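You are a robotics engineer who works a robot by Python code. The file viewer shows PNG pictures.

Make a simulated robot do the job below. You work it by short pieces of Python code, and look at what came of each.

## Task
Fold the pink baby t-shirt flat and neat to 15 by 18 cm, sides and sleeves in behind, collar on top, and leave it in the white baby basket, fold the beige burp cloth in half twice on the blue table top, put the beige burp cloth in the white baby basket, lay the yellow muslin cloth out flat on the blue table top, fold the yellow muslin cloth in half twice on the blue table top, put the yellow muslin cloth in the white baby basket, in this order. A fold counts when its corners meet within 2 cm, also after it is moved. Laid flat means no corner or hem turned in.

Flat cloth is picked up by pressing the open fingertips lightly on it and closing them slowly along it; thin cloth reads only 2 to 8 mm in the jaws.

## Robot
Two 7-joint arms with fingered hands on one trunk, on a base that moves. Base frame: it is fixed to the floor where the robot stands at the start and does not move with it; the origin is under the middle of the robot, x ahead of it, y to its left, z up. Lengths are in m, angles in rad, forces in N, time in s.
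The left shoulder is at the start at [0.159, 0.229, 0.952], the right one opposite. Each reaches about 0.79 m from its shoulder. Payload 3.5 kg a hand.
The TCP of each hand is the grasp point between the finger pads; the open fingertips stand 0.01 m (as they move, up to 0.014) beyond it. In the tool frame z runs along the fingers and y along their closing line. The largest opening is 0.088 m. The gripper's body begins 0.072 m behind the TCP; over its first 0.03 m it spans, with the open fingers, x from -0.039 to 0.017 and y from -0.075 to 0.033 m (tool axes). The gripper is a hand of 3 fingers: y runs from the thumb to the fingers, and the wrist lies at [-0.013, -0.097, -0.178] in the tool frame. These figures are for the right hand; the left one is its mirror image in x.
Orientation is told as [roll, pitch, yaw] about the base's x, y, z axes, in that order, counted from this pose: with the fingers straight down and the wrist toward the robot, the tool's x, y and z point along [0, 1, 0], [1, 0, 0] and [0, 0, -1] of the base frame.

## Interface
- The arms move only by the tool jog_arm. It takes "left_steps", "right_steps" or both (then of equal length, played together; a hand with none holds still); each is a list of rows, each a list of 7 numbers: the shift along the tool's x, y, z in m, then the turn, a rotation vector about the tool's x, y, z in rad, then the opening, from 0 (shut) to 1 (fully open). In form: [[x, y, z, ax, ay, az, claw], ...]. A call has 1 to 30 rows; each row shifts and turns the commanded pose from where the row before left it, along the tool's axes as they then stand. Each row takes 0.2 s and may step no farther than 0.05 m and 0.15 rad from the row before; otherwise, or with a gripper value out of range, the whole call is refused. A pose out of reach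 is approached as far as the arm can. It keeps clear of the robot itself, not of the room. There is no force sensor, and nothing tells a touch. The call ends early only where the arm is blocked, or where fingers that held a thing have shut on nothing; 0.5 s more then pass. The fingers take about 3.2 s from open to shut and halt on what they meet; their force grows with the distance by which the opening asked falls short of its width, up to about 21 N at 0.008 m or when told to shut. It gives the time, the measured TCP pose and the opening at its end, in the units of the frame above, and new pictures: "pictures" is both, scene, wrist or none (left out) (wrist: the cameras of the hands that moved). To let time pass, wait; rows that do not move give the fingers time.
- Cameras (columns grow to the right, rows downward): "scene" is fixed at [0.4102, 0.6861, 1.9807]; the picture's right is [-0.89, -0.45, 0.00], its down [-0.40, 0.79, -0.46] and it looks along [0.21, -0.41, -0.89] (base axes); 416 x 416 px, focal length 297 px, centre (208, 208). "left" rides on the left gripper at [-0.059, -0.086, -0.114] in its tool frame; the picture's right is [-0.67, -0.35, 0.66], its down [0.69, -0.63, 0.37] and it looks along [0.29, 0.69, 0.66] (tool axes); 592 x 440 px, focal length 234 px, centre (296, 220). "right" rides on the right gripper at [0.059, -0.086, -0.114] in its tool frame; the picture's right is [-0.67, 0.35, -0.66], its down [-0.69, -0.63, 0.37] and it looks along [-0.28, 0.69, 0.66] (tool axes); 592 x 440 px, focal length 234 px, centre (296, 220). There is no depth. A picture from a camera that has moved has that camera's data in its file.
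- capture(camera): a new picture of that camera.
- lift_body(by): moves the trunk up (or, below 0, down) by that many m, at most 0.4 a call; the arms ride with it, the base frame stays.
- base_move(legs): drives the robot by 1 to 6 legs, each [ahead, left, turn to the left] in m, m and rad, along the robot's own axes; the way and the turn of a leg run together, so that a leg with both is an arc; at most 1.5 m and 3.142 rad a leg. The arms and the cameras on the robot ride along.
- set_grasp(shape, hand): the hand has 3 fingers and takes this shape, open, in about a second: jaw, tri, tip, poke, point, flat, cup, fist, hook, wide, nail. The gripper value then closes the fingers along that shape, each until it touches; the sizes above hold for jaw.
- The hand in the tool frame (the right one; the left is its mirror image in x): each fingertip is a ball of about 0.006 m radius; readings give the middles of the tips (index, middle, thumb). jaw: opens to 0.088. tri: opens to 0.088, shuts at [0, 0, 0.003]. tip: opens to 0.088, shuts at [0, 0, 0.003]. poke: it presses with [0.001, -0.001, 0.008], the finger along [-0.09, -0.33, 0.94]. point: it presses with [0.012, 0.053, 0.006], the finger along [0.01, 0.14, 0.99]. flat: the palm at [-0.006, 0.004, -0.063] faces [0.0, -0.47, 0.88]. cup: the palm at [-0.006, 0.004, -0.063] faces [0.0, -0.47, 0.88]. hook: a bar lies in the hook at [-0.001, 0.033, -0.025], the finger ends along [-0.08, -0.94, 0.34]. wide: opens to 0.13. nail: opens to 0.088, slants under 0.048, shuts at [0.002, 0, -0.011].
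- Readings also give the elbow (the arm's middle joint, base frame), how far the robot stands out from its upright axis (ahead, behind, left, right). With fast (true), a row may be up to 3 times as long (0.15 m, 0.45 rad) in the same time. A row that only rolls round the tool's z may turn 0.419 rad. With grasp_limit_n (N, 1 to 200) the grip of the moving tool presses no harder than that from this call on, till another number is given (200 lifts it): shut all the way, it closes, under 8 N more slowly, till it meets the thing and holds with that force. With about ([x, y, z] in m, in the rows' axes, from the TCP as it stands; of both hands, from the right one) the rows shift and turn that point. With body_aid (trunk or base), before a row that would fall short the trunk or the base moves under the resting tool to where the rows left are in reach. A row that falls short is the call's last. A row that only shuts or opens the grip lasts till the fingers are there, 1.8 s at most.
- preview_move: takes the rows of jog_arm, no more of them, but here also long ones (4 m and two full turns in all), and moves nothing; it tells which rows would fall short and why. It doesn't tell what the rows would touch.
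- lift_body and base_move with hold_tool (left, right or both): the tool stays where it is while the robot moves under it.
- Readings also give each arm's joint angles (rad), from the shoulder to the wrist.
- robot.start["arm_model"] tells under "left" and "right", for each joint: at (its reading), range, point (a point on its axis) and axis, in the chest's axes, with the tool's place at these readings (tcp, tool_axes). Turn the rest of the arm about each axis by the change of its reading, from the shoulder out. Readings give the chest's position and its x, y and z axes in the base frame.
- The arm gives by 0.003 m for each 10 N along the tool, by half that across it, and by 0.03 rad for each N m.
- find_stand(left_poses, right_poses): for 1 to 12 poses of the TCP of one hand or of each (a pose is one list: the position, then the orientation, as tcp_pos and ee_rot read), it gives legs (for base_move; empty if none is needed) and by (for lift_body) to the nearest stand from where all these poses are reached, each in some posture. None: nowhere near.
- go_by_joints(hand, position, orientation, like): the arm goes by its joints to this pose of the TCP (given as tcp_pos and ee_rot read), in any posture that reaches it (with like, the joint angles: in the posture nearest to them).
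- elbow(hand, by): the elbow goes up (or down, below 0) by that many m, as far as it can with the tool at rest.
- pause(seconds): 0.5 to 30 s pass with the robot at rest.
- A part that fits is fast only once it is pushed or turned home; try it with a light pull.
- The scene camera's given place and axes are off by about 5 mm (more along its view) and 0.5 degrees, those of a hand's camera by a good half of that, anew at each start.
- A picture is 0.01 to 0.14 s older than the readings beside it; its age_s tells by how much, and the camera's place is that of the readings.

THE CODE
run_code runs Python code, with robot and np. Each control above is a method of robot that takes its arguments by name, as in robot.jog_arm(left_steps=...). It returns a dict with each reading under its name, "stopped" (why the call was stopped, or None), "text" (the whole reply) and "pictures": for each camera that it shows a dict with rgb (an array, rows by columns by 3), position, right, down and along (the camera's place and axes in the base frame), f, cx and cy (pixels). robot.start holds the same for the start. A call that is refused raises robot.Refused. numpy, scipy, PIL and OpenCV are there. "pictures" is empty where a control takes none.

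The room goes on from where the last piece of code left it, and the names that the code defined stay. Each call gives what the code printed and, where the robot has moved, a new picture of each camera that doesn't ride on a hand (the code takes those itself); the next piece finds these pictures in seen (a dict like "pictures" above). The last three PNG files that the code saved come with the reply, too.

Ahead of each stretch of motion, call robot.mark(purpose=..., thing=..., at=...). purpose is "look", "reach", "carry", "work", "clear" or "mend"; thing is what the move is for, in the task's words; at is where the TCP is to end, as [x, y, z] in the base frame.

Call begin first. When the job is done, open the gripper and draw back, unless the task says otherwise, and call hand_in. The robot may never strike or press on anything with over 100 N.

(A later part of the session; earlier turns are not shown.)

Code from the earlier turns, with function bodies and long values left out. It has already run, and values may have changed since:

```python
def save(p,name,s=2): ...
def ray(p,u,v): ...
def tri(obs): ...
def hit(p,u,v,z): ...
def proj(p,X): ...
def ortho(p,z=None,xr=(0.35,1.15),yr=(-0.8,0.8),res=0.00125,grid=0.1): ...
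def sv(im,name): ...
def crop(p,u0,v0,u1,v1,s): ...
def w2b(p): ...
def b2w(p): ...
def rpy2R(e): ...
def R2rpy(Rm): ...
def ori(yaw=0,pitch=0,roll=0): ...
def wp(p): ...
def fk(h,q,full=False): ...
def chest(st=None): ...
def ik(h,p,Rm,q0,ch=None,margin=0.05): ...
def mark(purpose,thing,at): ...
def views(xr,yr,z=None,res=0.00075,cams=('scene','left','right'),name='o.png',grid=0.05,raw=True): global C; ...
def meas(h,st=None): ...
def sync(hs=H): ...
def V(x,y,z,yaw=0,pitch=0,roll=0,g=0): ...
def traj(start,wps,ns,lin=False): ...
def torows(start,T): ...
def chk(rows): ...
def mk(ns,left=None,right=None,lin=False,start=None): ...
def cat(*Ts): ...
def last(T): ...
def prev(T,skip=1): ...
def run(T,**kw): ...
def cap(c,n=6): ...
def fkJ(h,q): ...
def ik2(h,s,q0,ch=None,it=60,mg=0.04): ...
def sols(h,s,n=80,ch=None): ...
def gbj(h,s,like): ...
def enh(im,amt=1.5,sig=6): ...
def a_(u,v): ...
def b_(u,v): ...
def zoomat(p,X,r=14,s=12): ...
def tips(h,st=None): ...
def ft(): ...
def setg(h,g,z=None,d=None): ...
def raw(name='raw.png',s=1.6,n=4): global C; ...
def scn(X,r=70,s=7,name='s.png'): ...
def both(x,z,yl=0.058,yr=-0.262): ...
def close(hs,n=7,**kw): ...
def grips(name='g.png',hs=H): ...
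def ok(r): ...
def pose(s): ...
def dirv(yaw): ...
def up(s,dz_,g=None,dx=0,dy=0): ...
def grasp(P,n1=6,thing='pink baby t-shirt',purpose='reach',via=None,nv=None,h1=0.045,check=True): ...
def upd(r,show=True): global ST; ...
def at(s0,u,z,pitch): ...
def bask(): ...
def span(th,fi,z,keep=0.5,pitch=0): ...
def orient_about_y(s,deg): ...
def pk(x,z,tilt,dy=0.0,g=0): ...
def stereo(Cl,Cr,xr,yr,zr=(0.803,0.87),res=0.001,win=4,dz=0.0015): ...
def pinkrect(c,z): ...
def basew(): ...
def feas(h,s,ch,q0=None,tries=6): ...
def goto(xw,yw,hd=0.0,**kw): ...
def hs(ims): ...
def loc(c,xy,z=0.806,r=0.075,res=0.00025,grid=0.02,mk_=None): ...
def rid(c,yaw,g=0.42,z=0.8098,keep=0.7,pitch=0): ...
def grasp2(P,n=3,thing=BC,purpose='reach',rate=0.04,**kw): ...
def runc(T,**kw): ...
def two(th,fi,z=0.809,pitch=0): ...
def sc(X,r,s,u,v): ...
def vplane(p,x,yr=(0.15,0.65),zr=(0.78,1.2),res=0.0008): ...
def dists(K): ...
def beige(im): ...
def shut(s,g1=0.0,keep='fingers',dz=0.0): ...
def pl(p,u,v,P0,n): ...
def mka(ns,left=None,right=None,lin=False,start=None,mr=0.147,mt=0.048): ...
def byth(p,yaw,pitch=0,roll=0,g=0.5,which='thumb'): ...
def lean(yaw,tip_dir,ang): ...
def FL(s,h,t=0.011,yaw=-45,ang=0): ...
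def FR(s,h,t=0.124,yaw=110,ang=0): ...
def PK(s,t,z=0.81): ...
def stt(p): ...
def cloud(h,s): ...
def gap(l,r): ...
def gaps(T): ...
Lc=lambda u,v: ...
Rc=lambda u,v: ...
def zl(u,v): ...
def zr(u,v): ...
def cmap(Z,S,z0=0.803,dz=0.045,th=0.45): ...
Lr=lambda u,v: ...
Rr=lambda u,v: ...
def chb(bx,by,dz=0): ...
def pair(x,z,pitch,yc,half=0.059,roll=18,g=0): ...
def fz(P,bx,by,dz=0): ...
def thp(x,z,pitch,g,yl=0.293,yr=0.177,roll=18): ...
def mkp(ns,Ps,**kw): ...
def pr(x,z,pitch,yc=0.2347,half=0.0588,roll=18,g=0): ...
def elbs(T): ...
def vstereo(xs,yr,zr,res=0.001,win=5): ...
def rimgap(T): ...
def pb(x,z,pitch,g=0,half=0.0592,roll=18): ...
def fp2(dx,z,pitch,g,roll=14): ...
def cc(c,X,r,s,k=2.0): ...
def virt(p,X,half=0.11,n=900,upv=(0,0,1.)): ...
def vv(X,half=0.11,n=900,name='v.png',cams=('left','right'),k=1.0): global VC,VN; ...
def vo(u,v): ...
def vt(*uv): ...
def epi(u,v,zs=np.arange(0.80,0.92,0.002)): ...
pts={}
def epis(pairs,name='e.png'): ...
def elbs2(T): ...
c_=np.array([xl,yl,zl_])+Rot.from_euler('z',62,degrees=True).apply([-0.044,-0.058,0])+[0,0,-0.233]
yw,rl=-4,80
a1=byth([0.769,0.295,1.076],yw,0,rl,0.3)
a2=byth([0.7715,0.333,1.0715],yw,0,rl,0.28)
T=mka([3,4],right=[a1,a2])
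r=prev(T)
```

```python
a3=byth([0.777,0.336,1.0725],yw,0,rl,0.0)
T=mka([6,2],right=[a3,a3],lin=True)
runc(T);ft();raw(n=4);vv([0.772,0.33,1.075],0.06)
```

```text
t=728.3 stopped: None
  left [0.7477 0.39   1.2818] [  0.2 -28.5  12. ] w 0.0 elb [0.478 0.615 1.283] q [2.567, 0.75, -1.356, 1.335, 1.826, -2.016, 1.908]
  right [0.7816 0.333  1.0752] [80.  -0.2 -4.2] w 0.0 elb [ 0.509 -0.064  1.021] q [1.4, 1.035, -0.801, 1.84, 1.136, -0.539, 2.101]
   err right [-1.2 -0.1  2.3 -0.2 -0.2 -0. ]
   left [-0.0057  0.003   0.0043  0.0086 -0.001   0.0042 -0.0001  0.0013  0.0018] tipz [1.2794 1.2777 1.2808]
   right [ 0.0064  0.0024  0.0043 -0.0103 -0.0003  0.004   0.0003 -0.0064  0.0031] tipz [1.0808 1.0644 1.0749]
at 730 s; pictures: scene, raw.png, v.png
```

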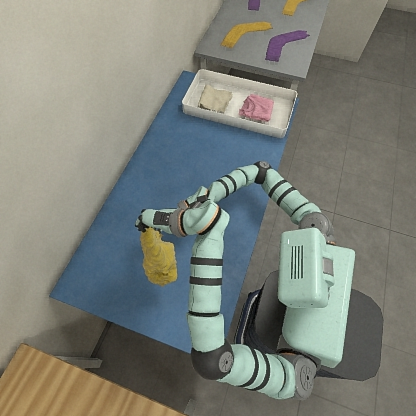

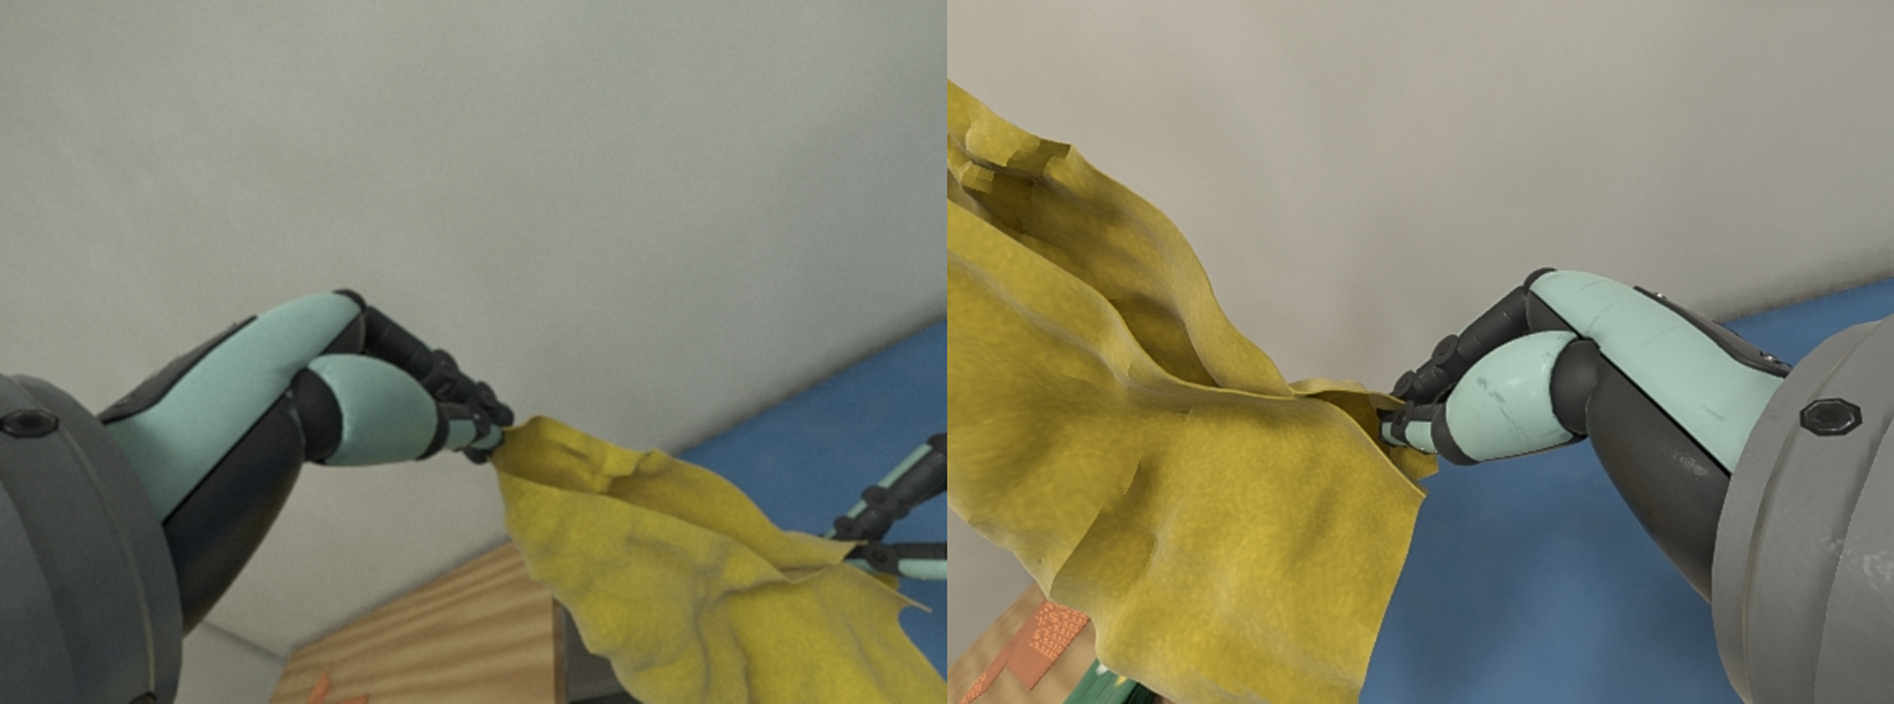

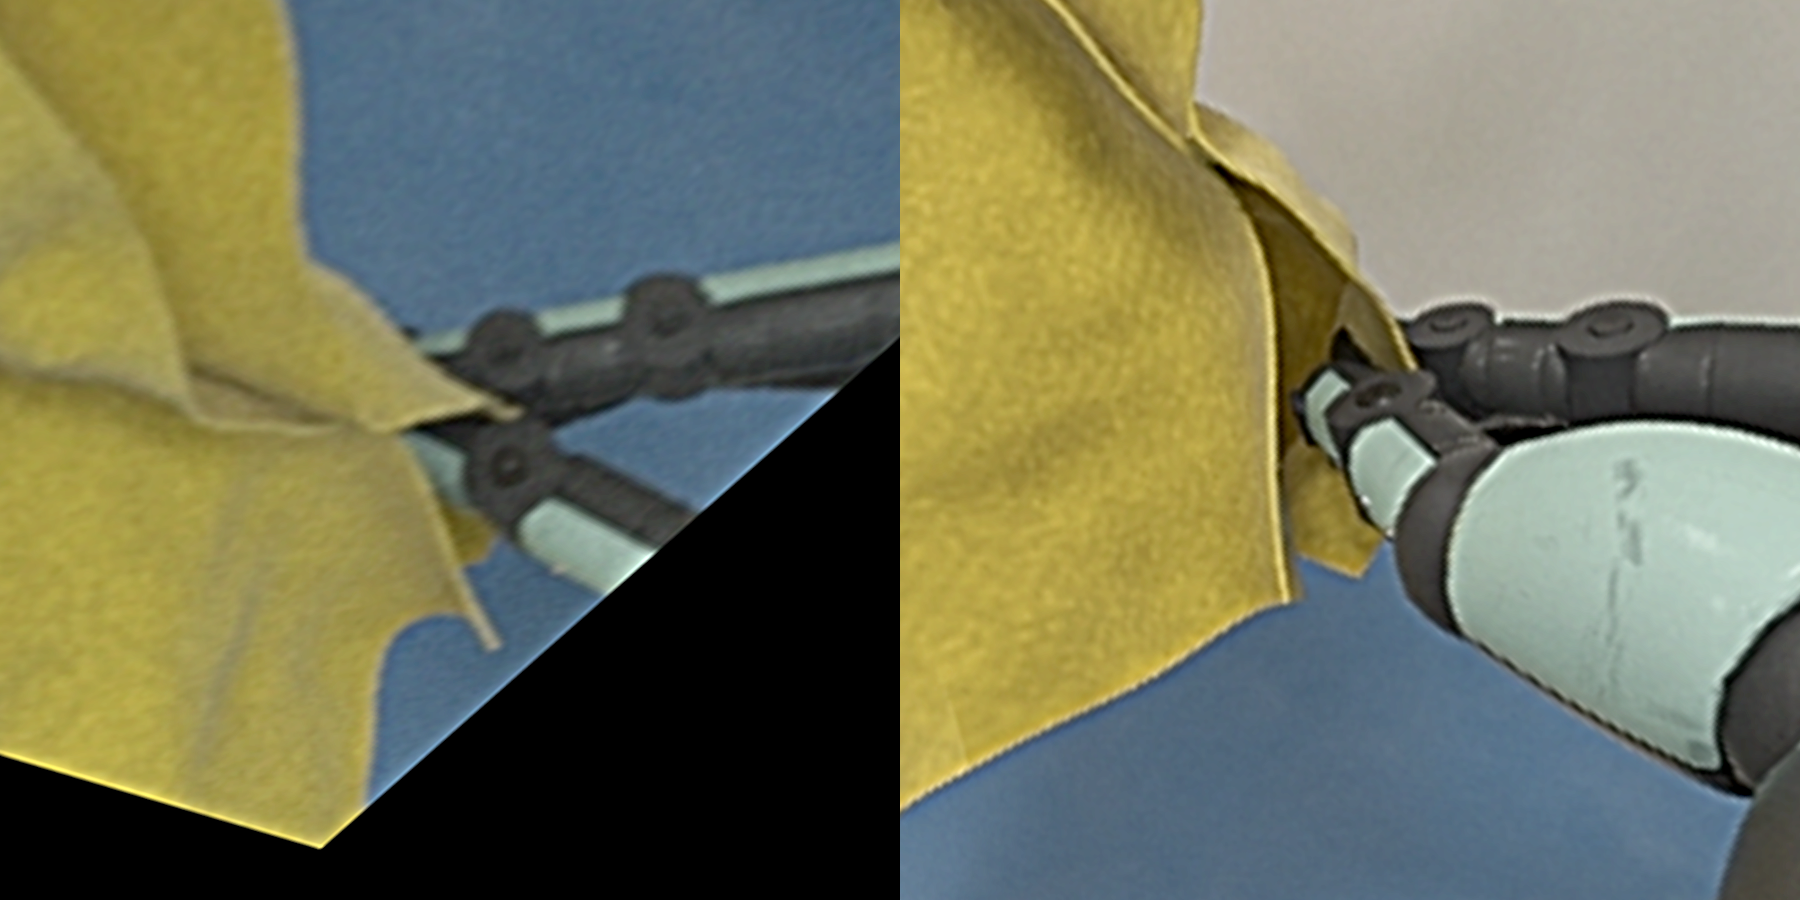

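```python
mid=[np.array([0.76,0.355,1.185]),np.array([0.75,0.35,1.19]),np.array([0.74,0.345,1.19])]
vec=[np.array([-0.022,0.125,0.176]),np.array([-0.01,0.195,0.097]),np.array([0,0.22,0.0])]
Ls=[V(*(m+v/2),*o,0) for m,v,o in zip(mid,vec,[(8,-27,-8),(4,-25,-18),(0,-22,-26)])]
Rs=[V(*(m-v/2),*o,0) for m,v,o in zip(mid,vec,[(-3,-6,58),(-2,-14,34),(0,-22,12)])]
T=mka([5,5,5],left=Ls,right=Rs);gaps(T);r=prev(T);elbs2(T)
print(np.linalg.norm(T['left'][:,:3]-T['right'][:,:3],axis=1).round(3))
if ok(r):
    mark('work','yellow muslin cloth',Rs[-1][:3]);runc(T);ft();raw(n=4);vv([0.74,0.345,1.08],0.19)
```

```text
min gap 0.147 at row 13
left n 15 max step (np.float64(0.013), np.float64(0.05))
right n 15 max step (np.float64(0.014), np.float64(0.106))
every row is in reach
left fingertips at the last pose, as now bent (base frame): [[0.681, 0.536, 1.192], [0.678, 0.549, 1.185], [0.678, 0.542, 1.191]]
right fingertips at the last pose, as now bent (base frame): [[0.704, 0.331, 1.19], [0.704, 0.315, 1.186], [0.701, 0.324, 1.187]]
{'left': ([0.47, 0.78, 1.18], 0.0001, [2.07, 1.26, -1.06, 1.84, 1.68, -1.32, 1.67]), 'right': ([0.51, -0.07, 1.03], 0.0001, [2.17, 1.22, -1.12, 1.82, 1.73, -1.58, 1.68])}
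[0.217 0.216 0.215 0.216 0.217 0.217 0.217 0.218 0.218 0.218 0.216 0.215 0.216 0.219 0.22 ]
t=733.6 stopped: None
  left [0.7381 0.456  1.1916] [-25.7 -22.3  -0.2] w 0.0 elb [0.467 0.781 1.185] q [2.077, 1.271, -1.051, 1.864, 1.681, -1.333, 1.679]
  right [0.738  0.2362 1.1917] [ 11.7 -22.1   0.1] w 0.0 elb [ 0.473 -0.054  1.203] q [2.169, 1.227, -1.103, 1.836, 1.742, -1.607, 1.693]
   err left [-1.9  1.   1.6 -0.2 -0.3  0.3]
   err right [-2.   1.2  1.7  0.1 -0.1 -0.3]
   left [-0.0057  0.003   0.0043  0.0086 -0.001   0.0042 -0.0001  0.0013  0.0018] tipz [1.1914 1.1843 1.1906]
   right [ 0.0068  0.0023  0.0032 -0.0096 -0.0022  0.0028 -0.0008 -0.0026  0.0024] tipz [1.1909 1.1865 1.1884]
at 734 s; pictures: scene, raw.png, v.png
```

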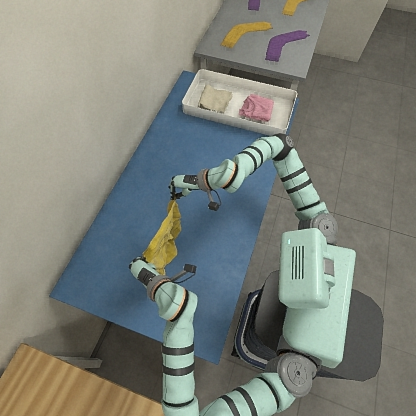

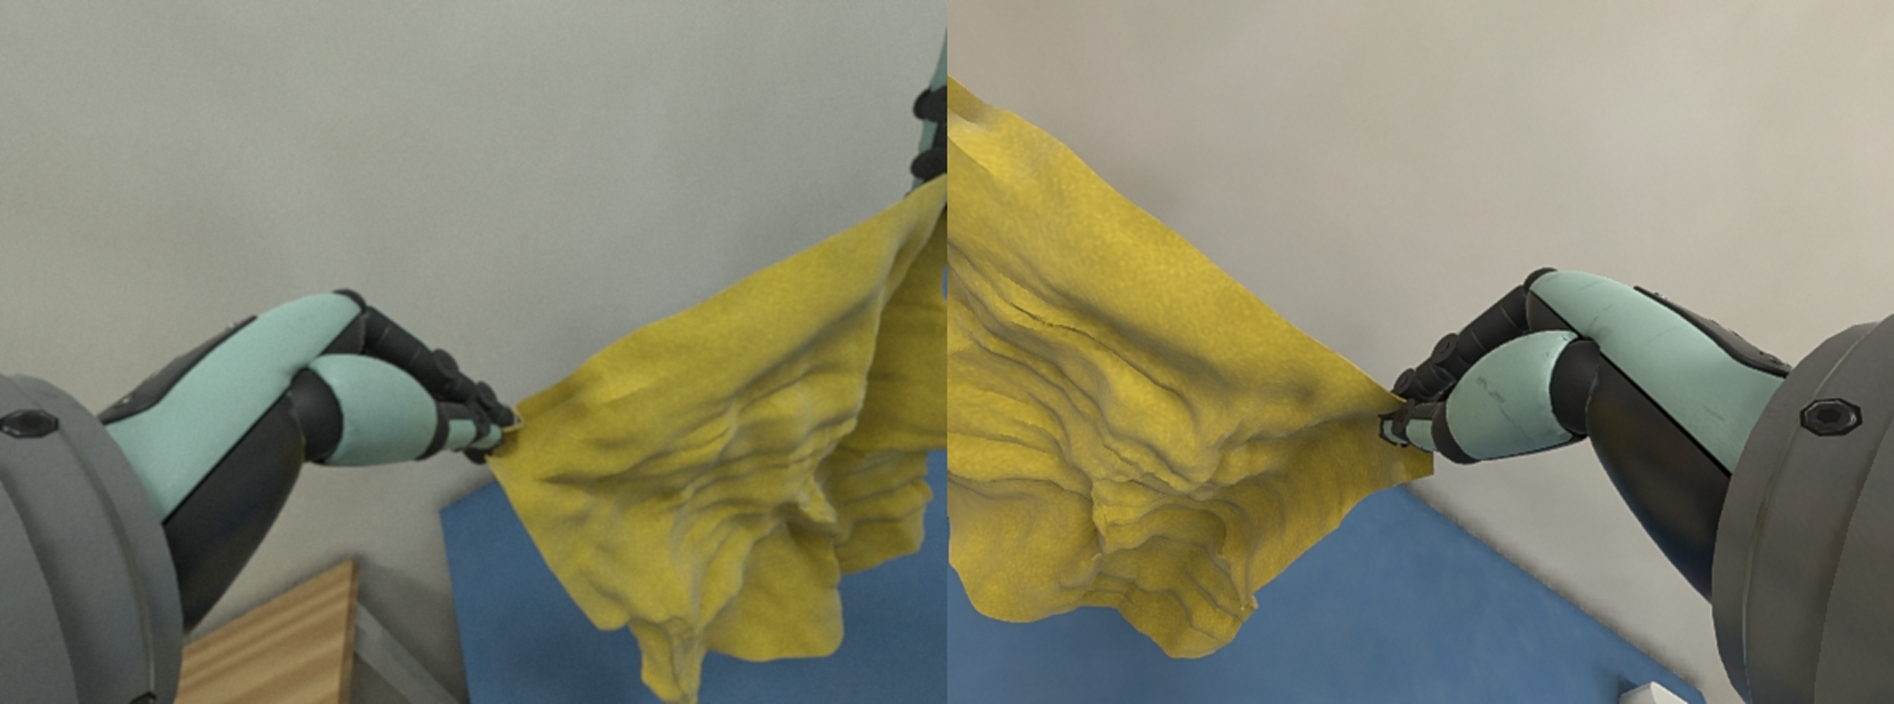

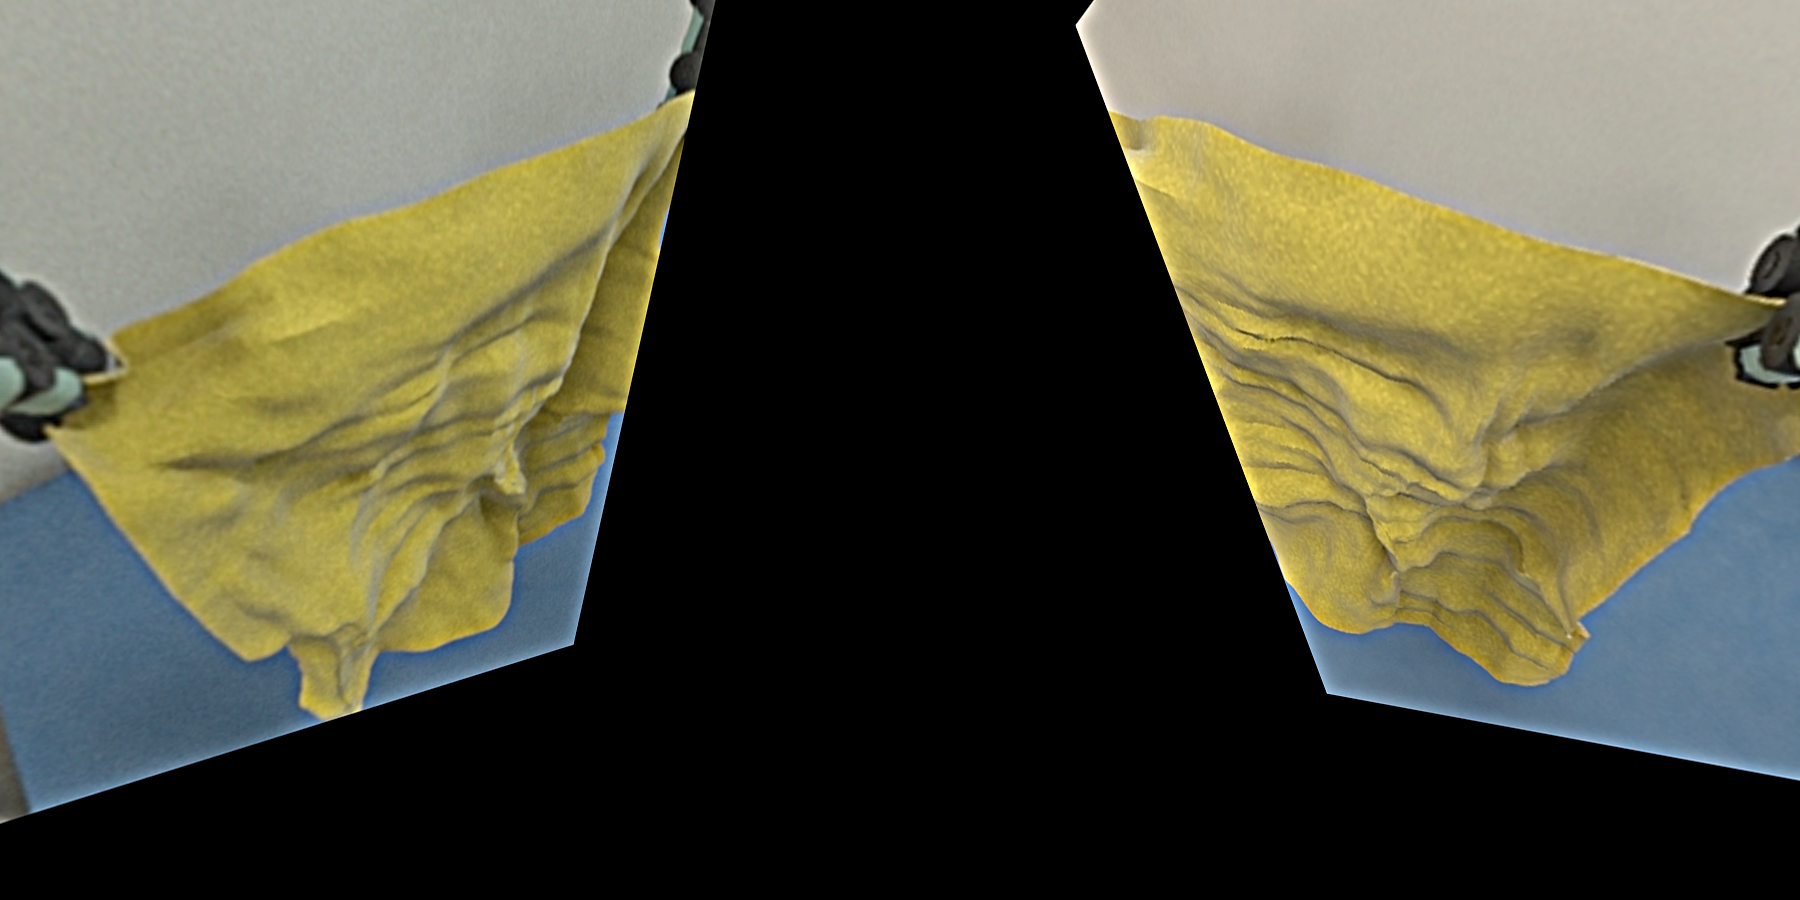

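```python
raw(n=5);vv([0.74,0.345,1.0],0.15)
epis([(1585,635),(1530,685),(1400,622),(1350,632),(250,660),(510,610)])
scn([0.74,0.345,1.02],r=55,s=8)
```

```text
at 734 s; pictures: v.png, e.png, s.png
```

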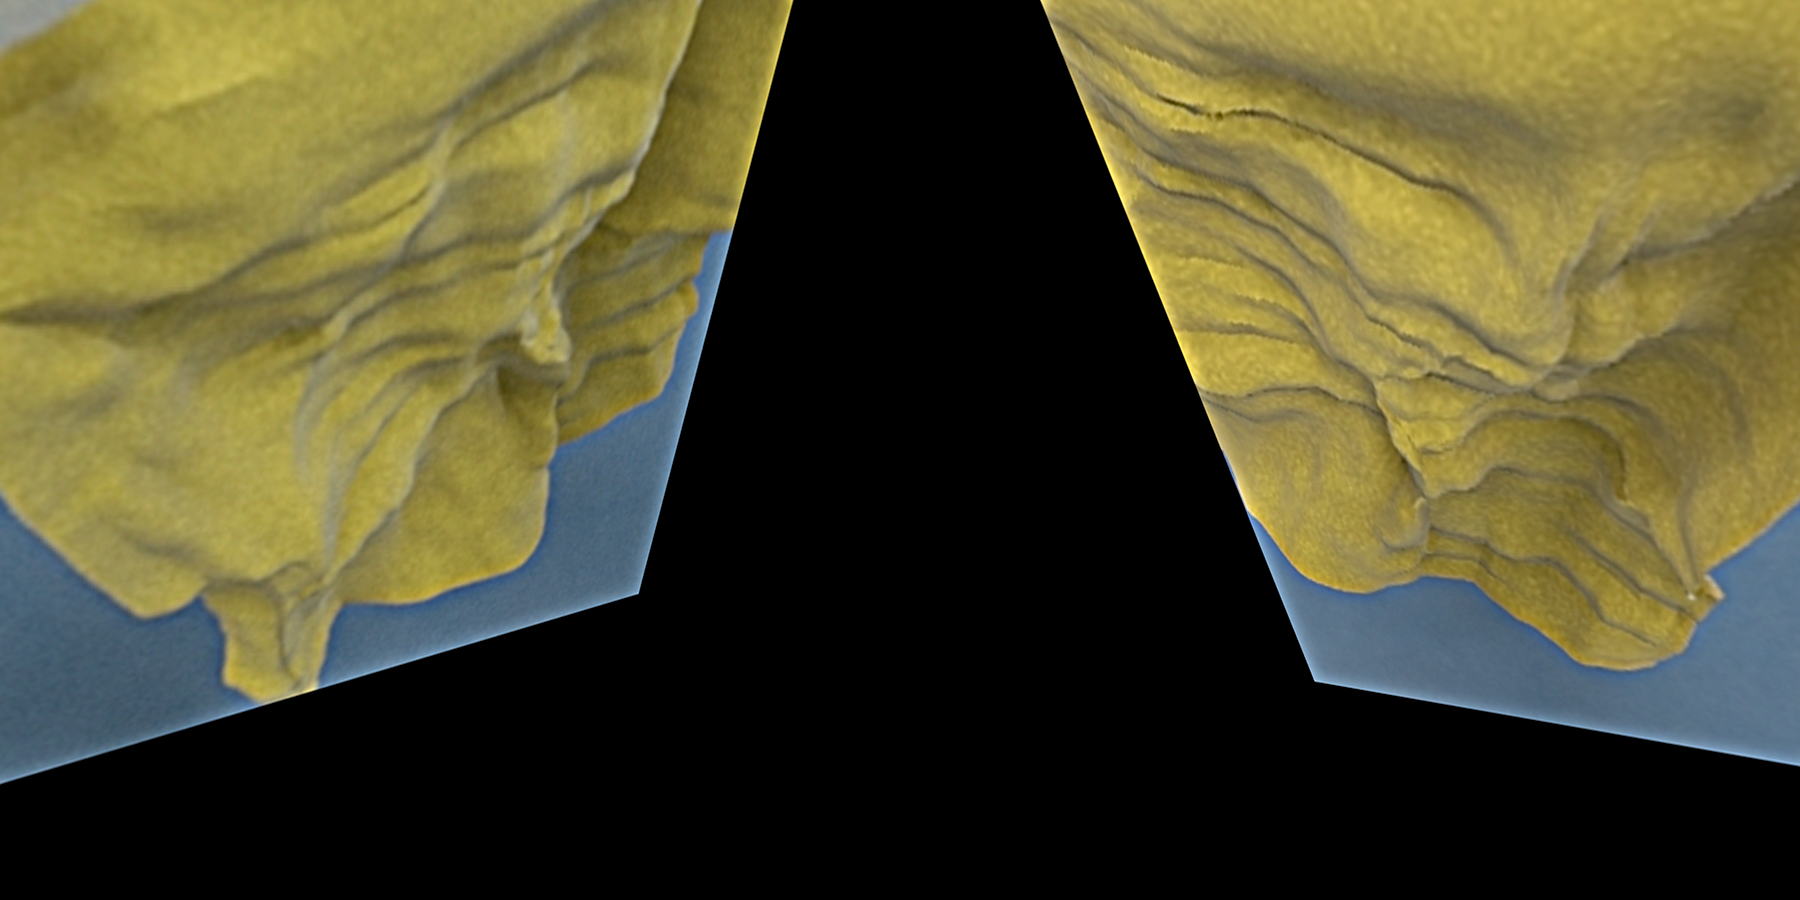

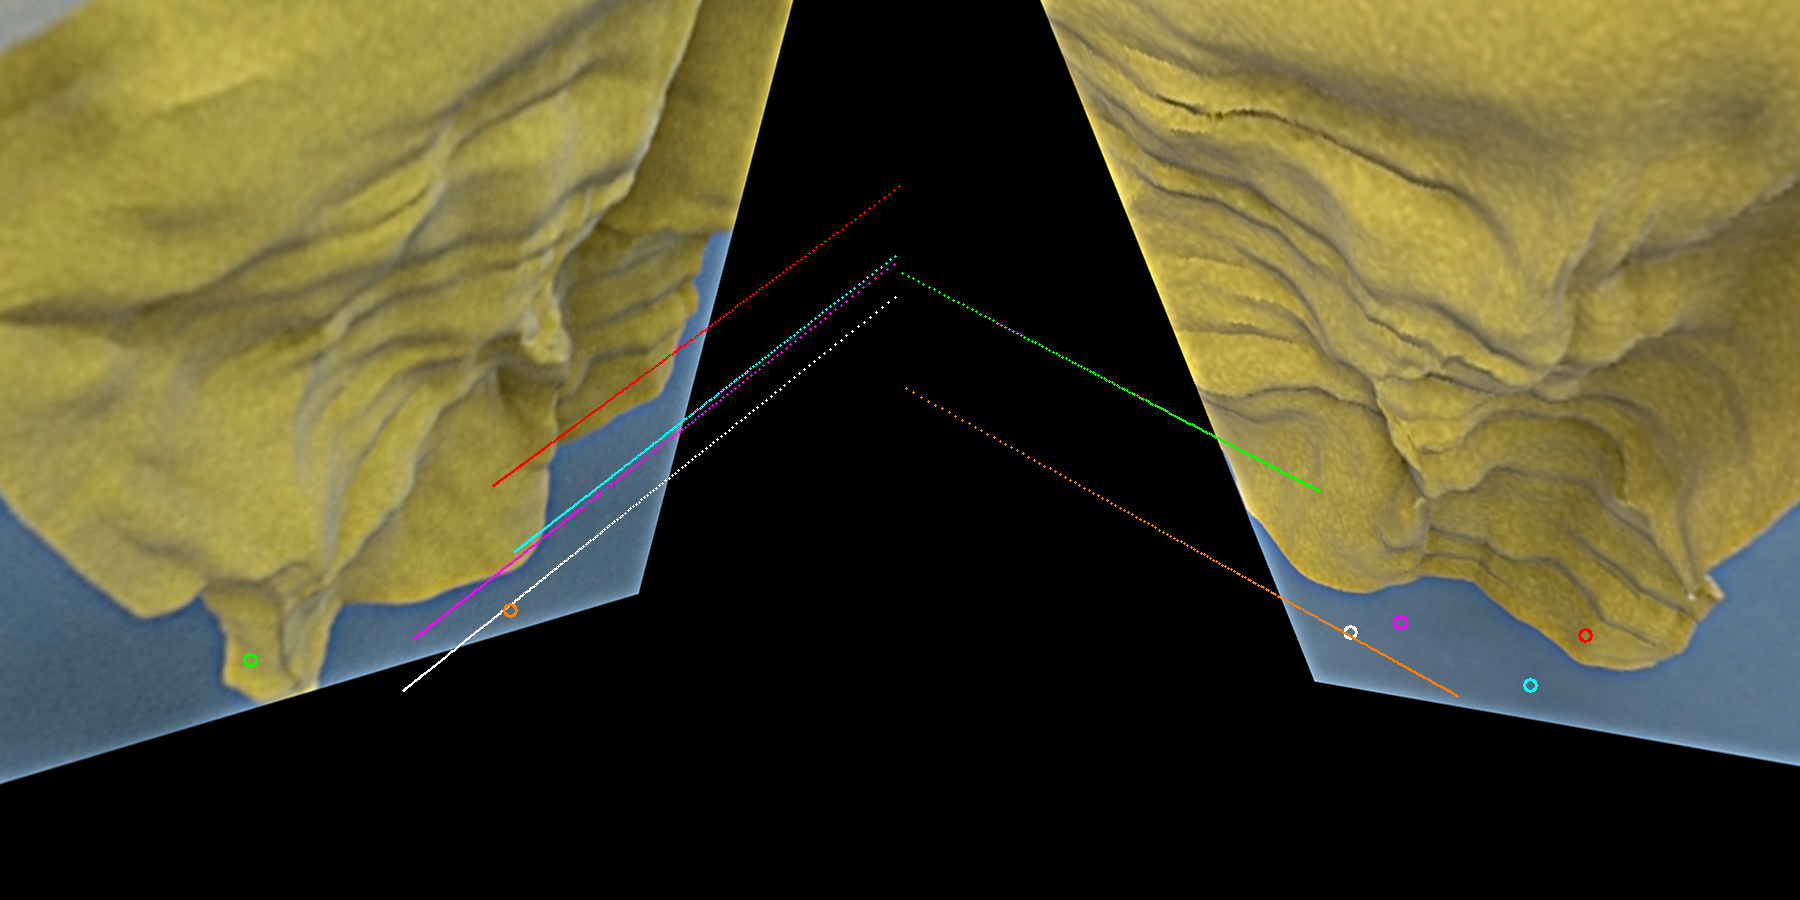

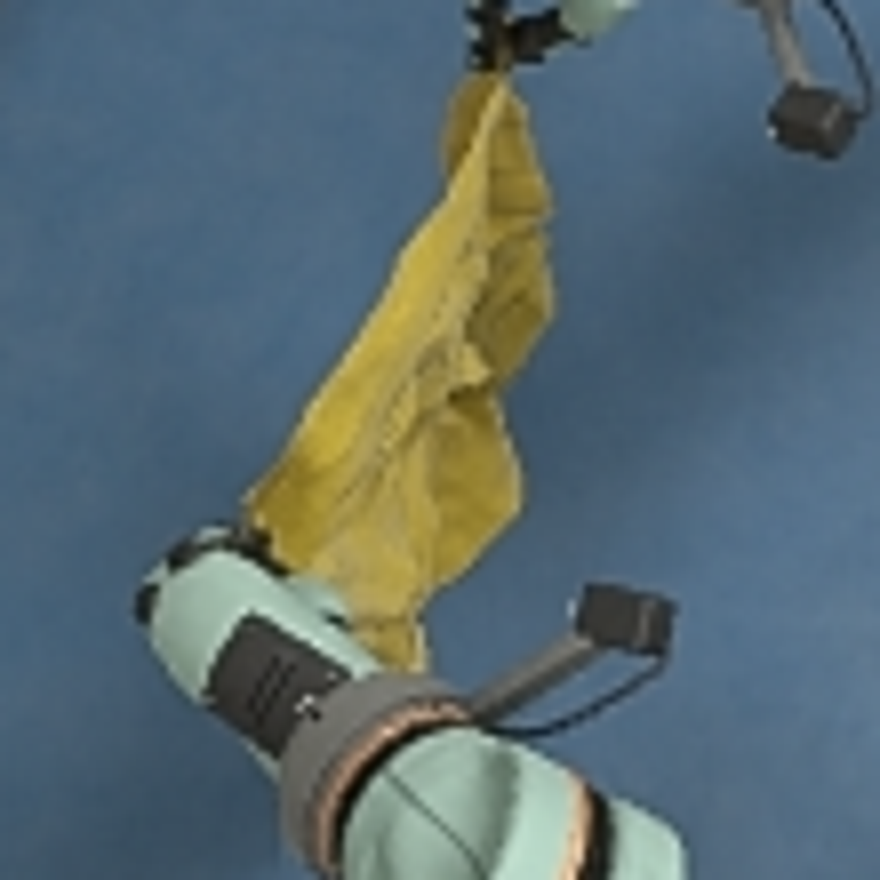

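```python
def mp(x,z,pitch,half=0.113,yc=0.345,rl=-24,rr=12,g=0): return dict(left=V(x,yc+half,z,0,pitch,rl,g),right=V(x,yc-half,z,0,pitch,rr,g))
Ps=[mp(0.68,1.15,-5),mp(0.63,1.085,12),mp(0.67,1.035,18),mp(0.745,0.962,22),mp(0.81,0.888,23),mp(0.848,0.83,23)]
T1=mkp([5,5,4,5],Ps[:4]);T2=mkp([5,5],Ps[4:],start=last(T1));TT=cat(T1,T2);gaps(TT);r=prev(TT);elbs2(TT)
if ok(r):
    mark('work','yellow muslin cloth',Ps[-1]['right'][:3]);runc(T1);raw(n=2)
```

```text
min gap 0.147 at row 0
left n 29 max step (np.float64(0.027), np.float64(0.079))
right n 29 max step (np.float64(0.027), np.float64(0.078))
every row is in reach
left fingertips at the last pose, as now bent (base frame): [[0.788, 0.554, 0.83], [0.781, 0.567, 0.826], [0.786, 0.56, 0.83]]
right fingertips at the last pose, as now bent (base frame): [[0.813, 0.34, 0.83], [0.81, 0.324, 0.828], [0.809, 0.333, 0.83]]
{'left': ([0.56, 0.67, 1.03], 0.0003, [1.64, 0.68, -1.24, 0.89, 2.04, -1.3, 1.08]), 'right': ([0.57, 0.06, 1.04], 0.0003, [1.68, 0.66, -1.26, 0.85, 1.97, -1.44, 1.07])}
t=738.4 stopped: None
  left [0.7441 0.4589 0.9634] [-23.8  21.8   0.1] w 0.0 elb [0.515 0.754 1.117] q [1.822, 1.087, -1.241, 1.611, 2.126, -1.443, 1.566]
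  right [0.7434 0.2323 0.9639] [11.7 21.9 -0.3] w 0.0 elb [ 0.523 -0.03   1.13 ] q [1.89, 1.056, -1.288, 1.571, 2.155, -1.637, 1.555]
   err left [-0.9  0.9  1.4  0.1 -0.2  0.2]
   err right [-1.6  0.3  1.9 -0.3 -0.1 -0.3]
at 739 s; pictures: scene, raw.png
```

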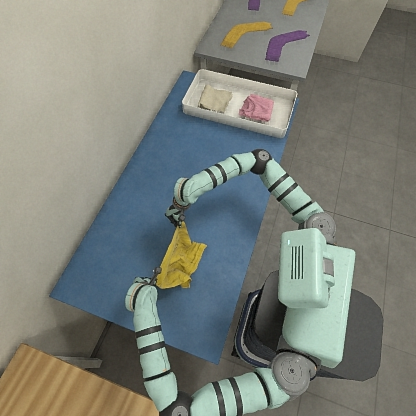

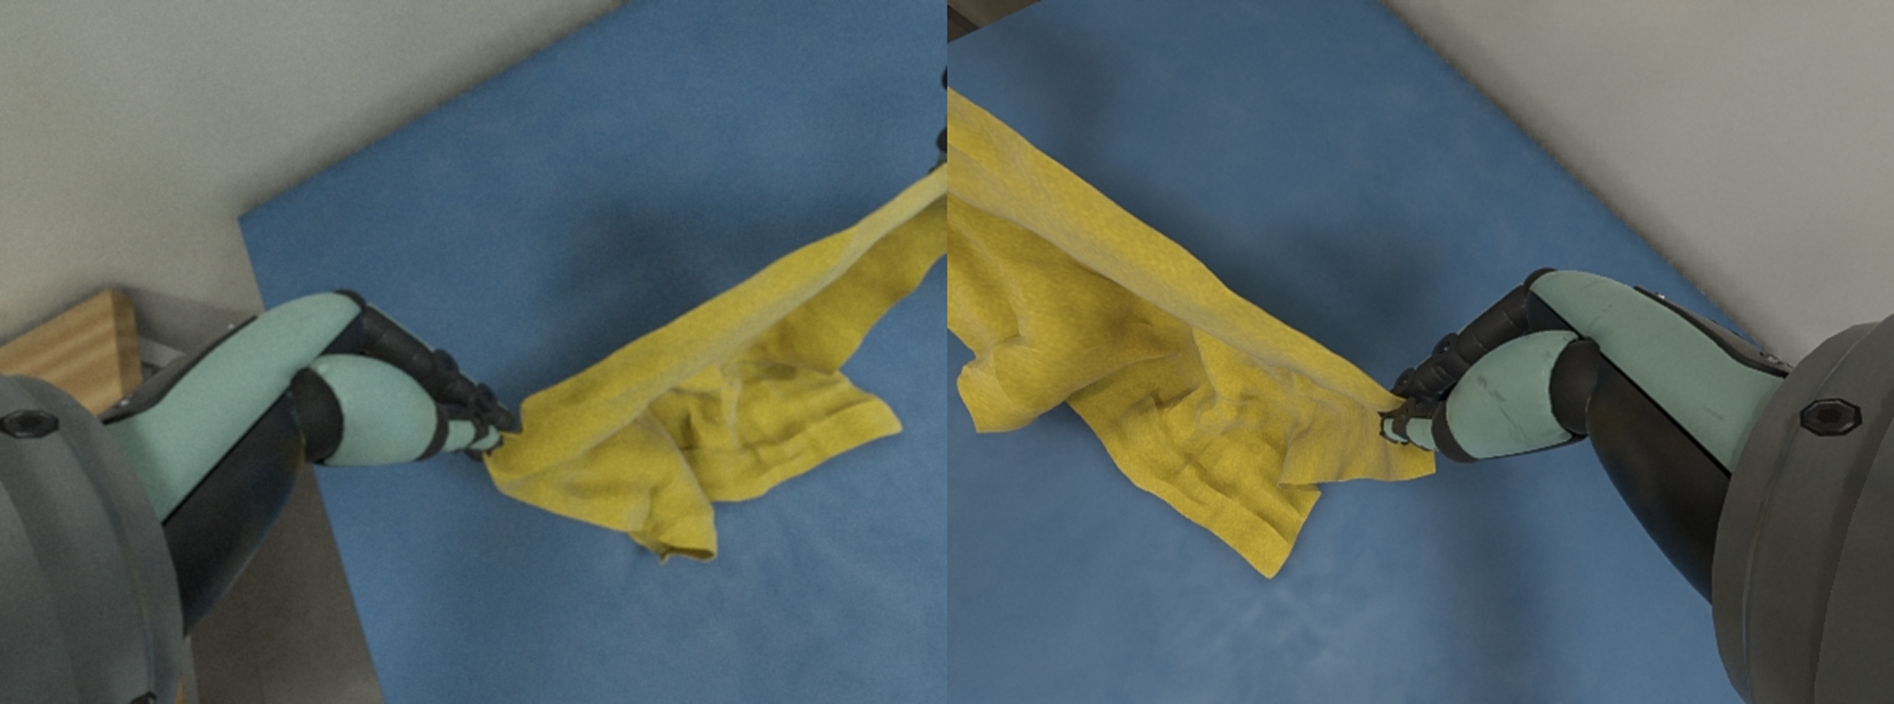

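```python
raw(n=6);vv([0.69,0.37,0.83],0.15)
sv(hs([loc(c,(0.72,0.345),z=0.808,r=0.16,res=0.00055,grid=0.05) for c in ('scene','left','right')]),'o.png')
```

```text
at 739 s; pictures: raw.png, v.png, o.png
```

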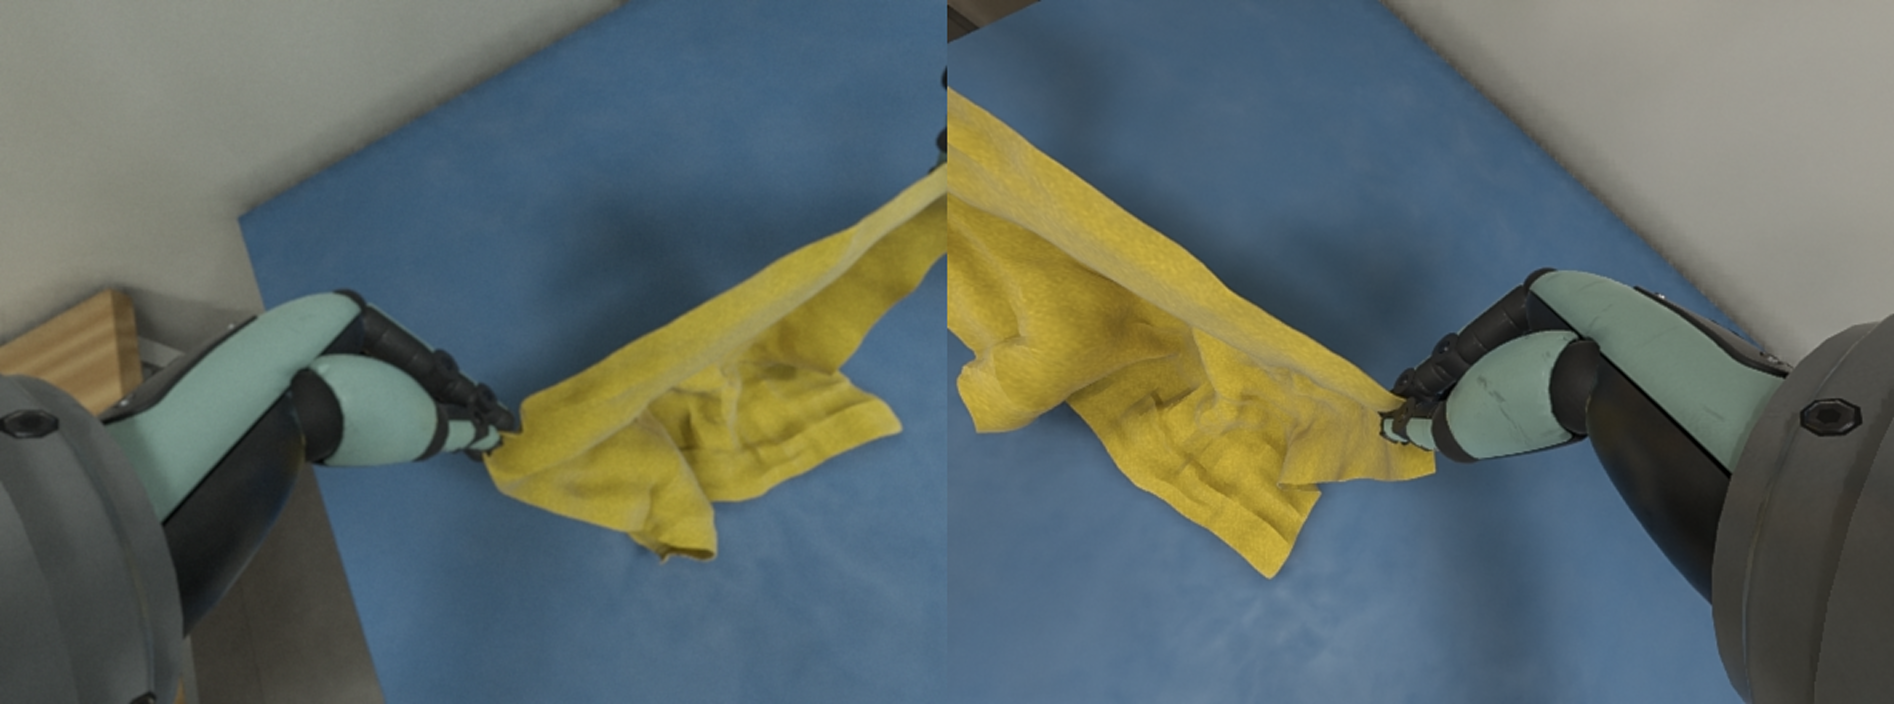

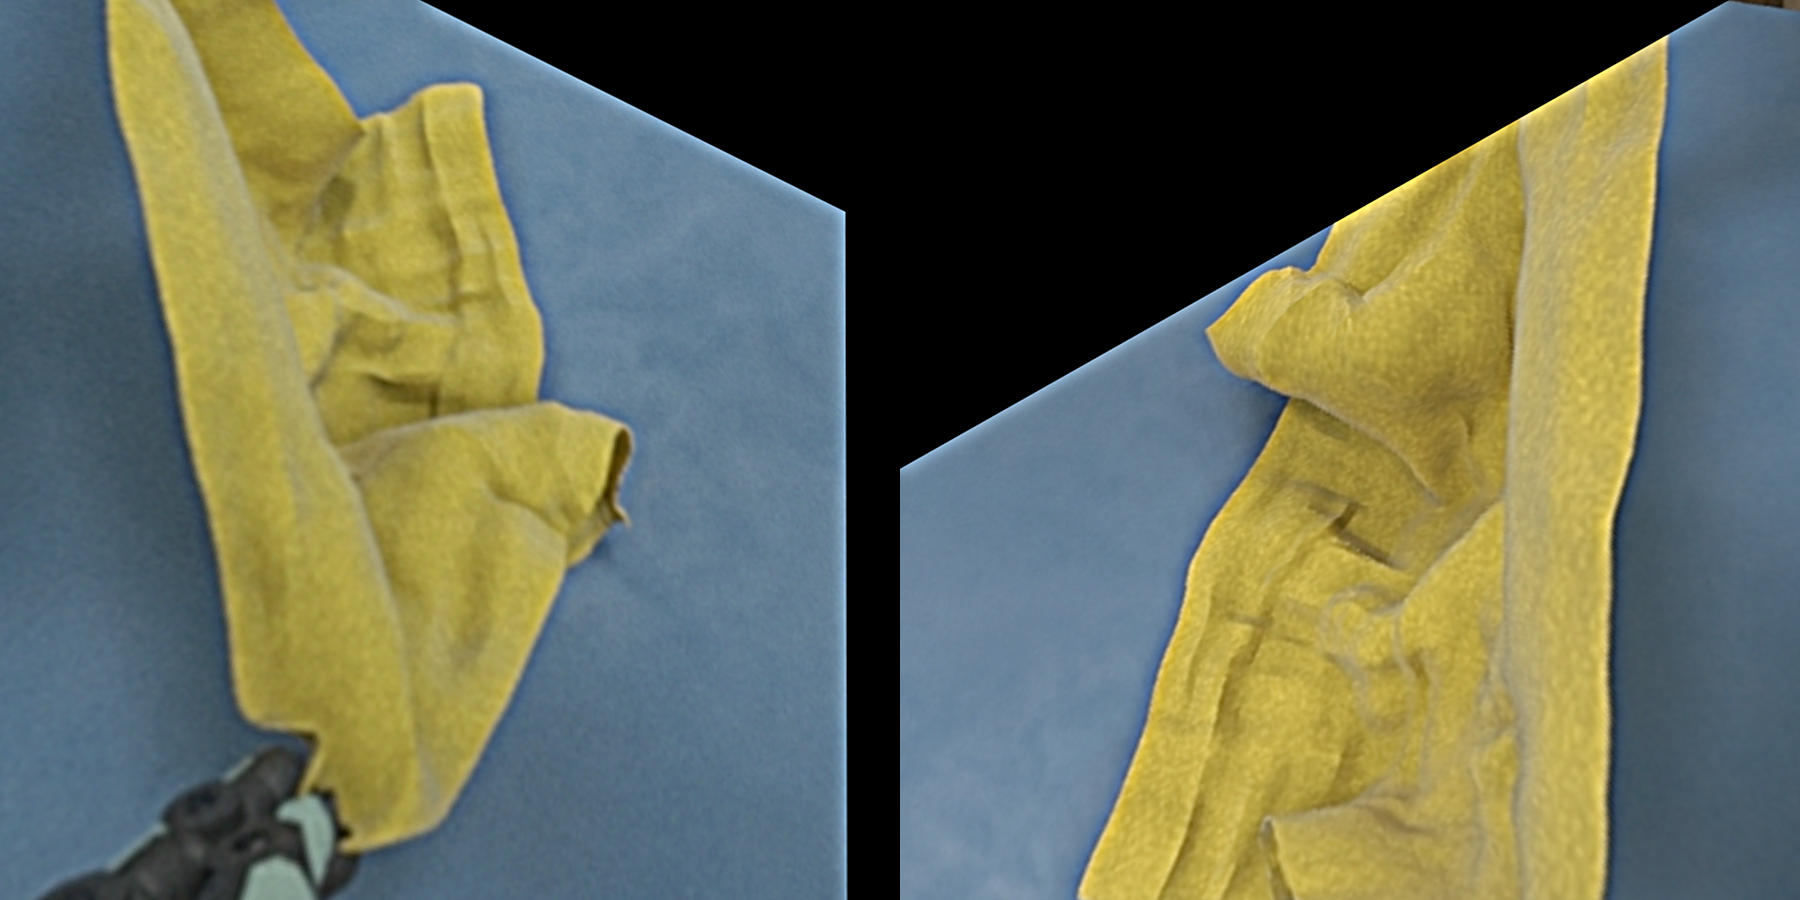

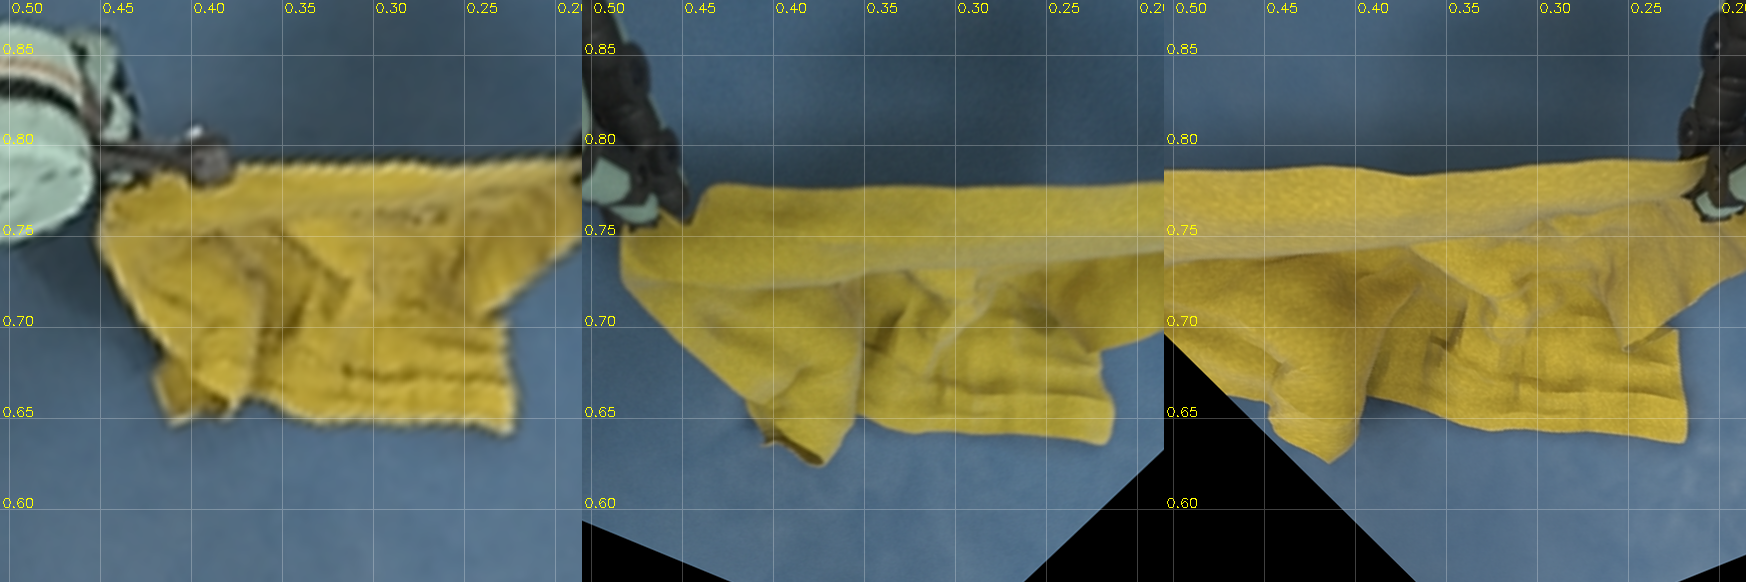

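```python
Ps=[mp(0.81,0.895,20),mp(0.85,0.85,17),mp(0.868,0.823,15)]
T2=mkp([4,4,3],Ps);r=prev(T2);elbs2(T2)
if ok(r):
    runc(T2);ft();raw(n=4)
    sv(hs([loc(c,(0.75,0.345),z=0.808,r=0.17,res=0.00058,grid=0.05) for c in ('scene','left','right')]),'o.png')
```

```text
left n 11 max step (np.float64(0.031), np.float64(0.015))
right n 11 max step (np.float64(0.031), np.float64(0.015))
every row is in reach
left fingertips at the last pose, as now bent (base frame): [[0.808, 0.557, 0.825], [0.803, 0.57, 0.819], [0.806, 0.564, 0.823]]
right fingertips at the last pose, as now bent (base frame): [[0.834, 0.343, 0.822], [0.831, 0.327, 0.819], [0.83, 0.337, 0.824]]
{'left': ([0.56, 0.67, 1.02], 0.0001, [1.6, 0.69, -1.21, 0.94, 1.87, -1.14, 1.04]), 'right': ([0.56, 0.05, 1.03], 0.0001, [1.65, 0.68, -1.26, 0.92, 1.81, -1.28, 1.06])}
t=741.9 stopped: None
  left [0.8685 0.4603 0.8256] [-23.6  14.6   0.1] w 0.0 elb [0.557 0.68  1.025] q [1.6, 0.724, -1.204, 0.995, 1.847, -1.148, 1.079]
  right [0.8675 0.2315 0.8248] [11.7 15.  -0.1] w 0.0 elb [0.562 0.042 1.037] q [1.653, 0.705, -1.251, 0.972, 1.794, -1.293, 1.093]
   err left [ 0.5  2.3  2.6  0.1 -0.4  0.4]
   err right [-0.5 -0.5  1.8 -0.1  0.  -0.3]
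   left [-0.0047 -0.0005  0.0018  0.0094  0.0006  0.0053  0.0014  0.0031  0.0019] tipz [0.826  0.8171 0.8226]
   right [ 0.0058  0.0036  0.0035 -0.0098 -0.0017  0.0038  0.0012 -0.0022  0.0019] tipz [0.8217 0.8197 0.8238]
at 742 s; pictures: scene, raw.png, o.png
```

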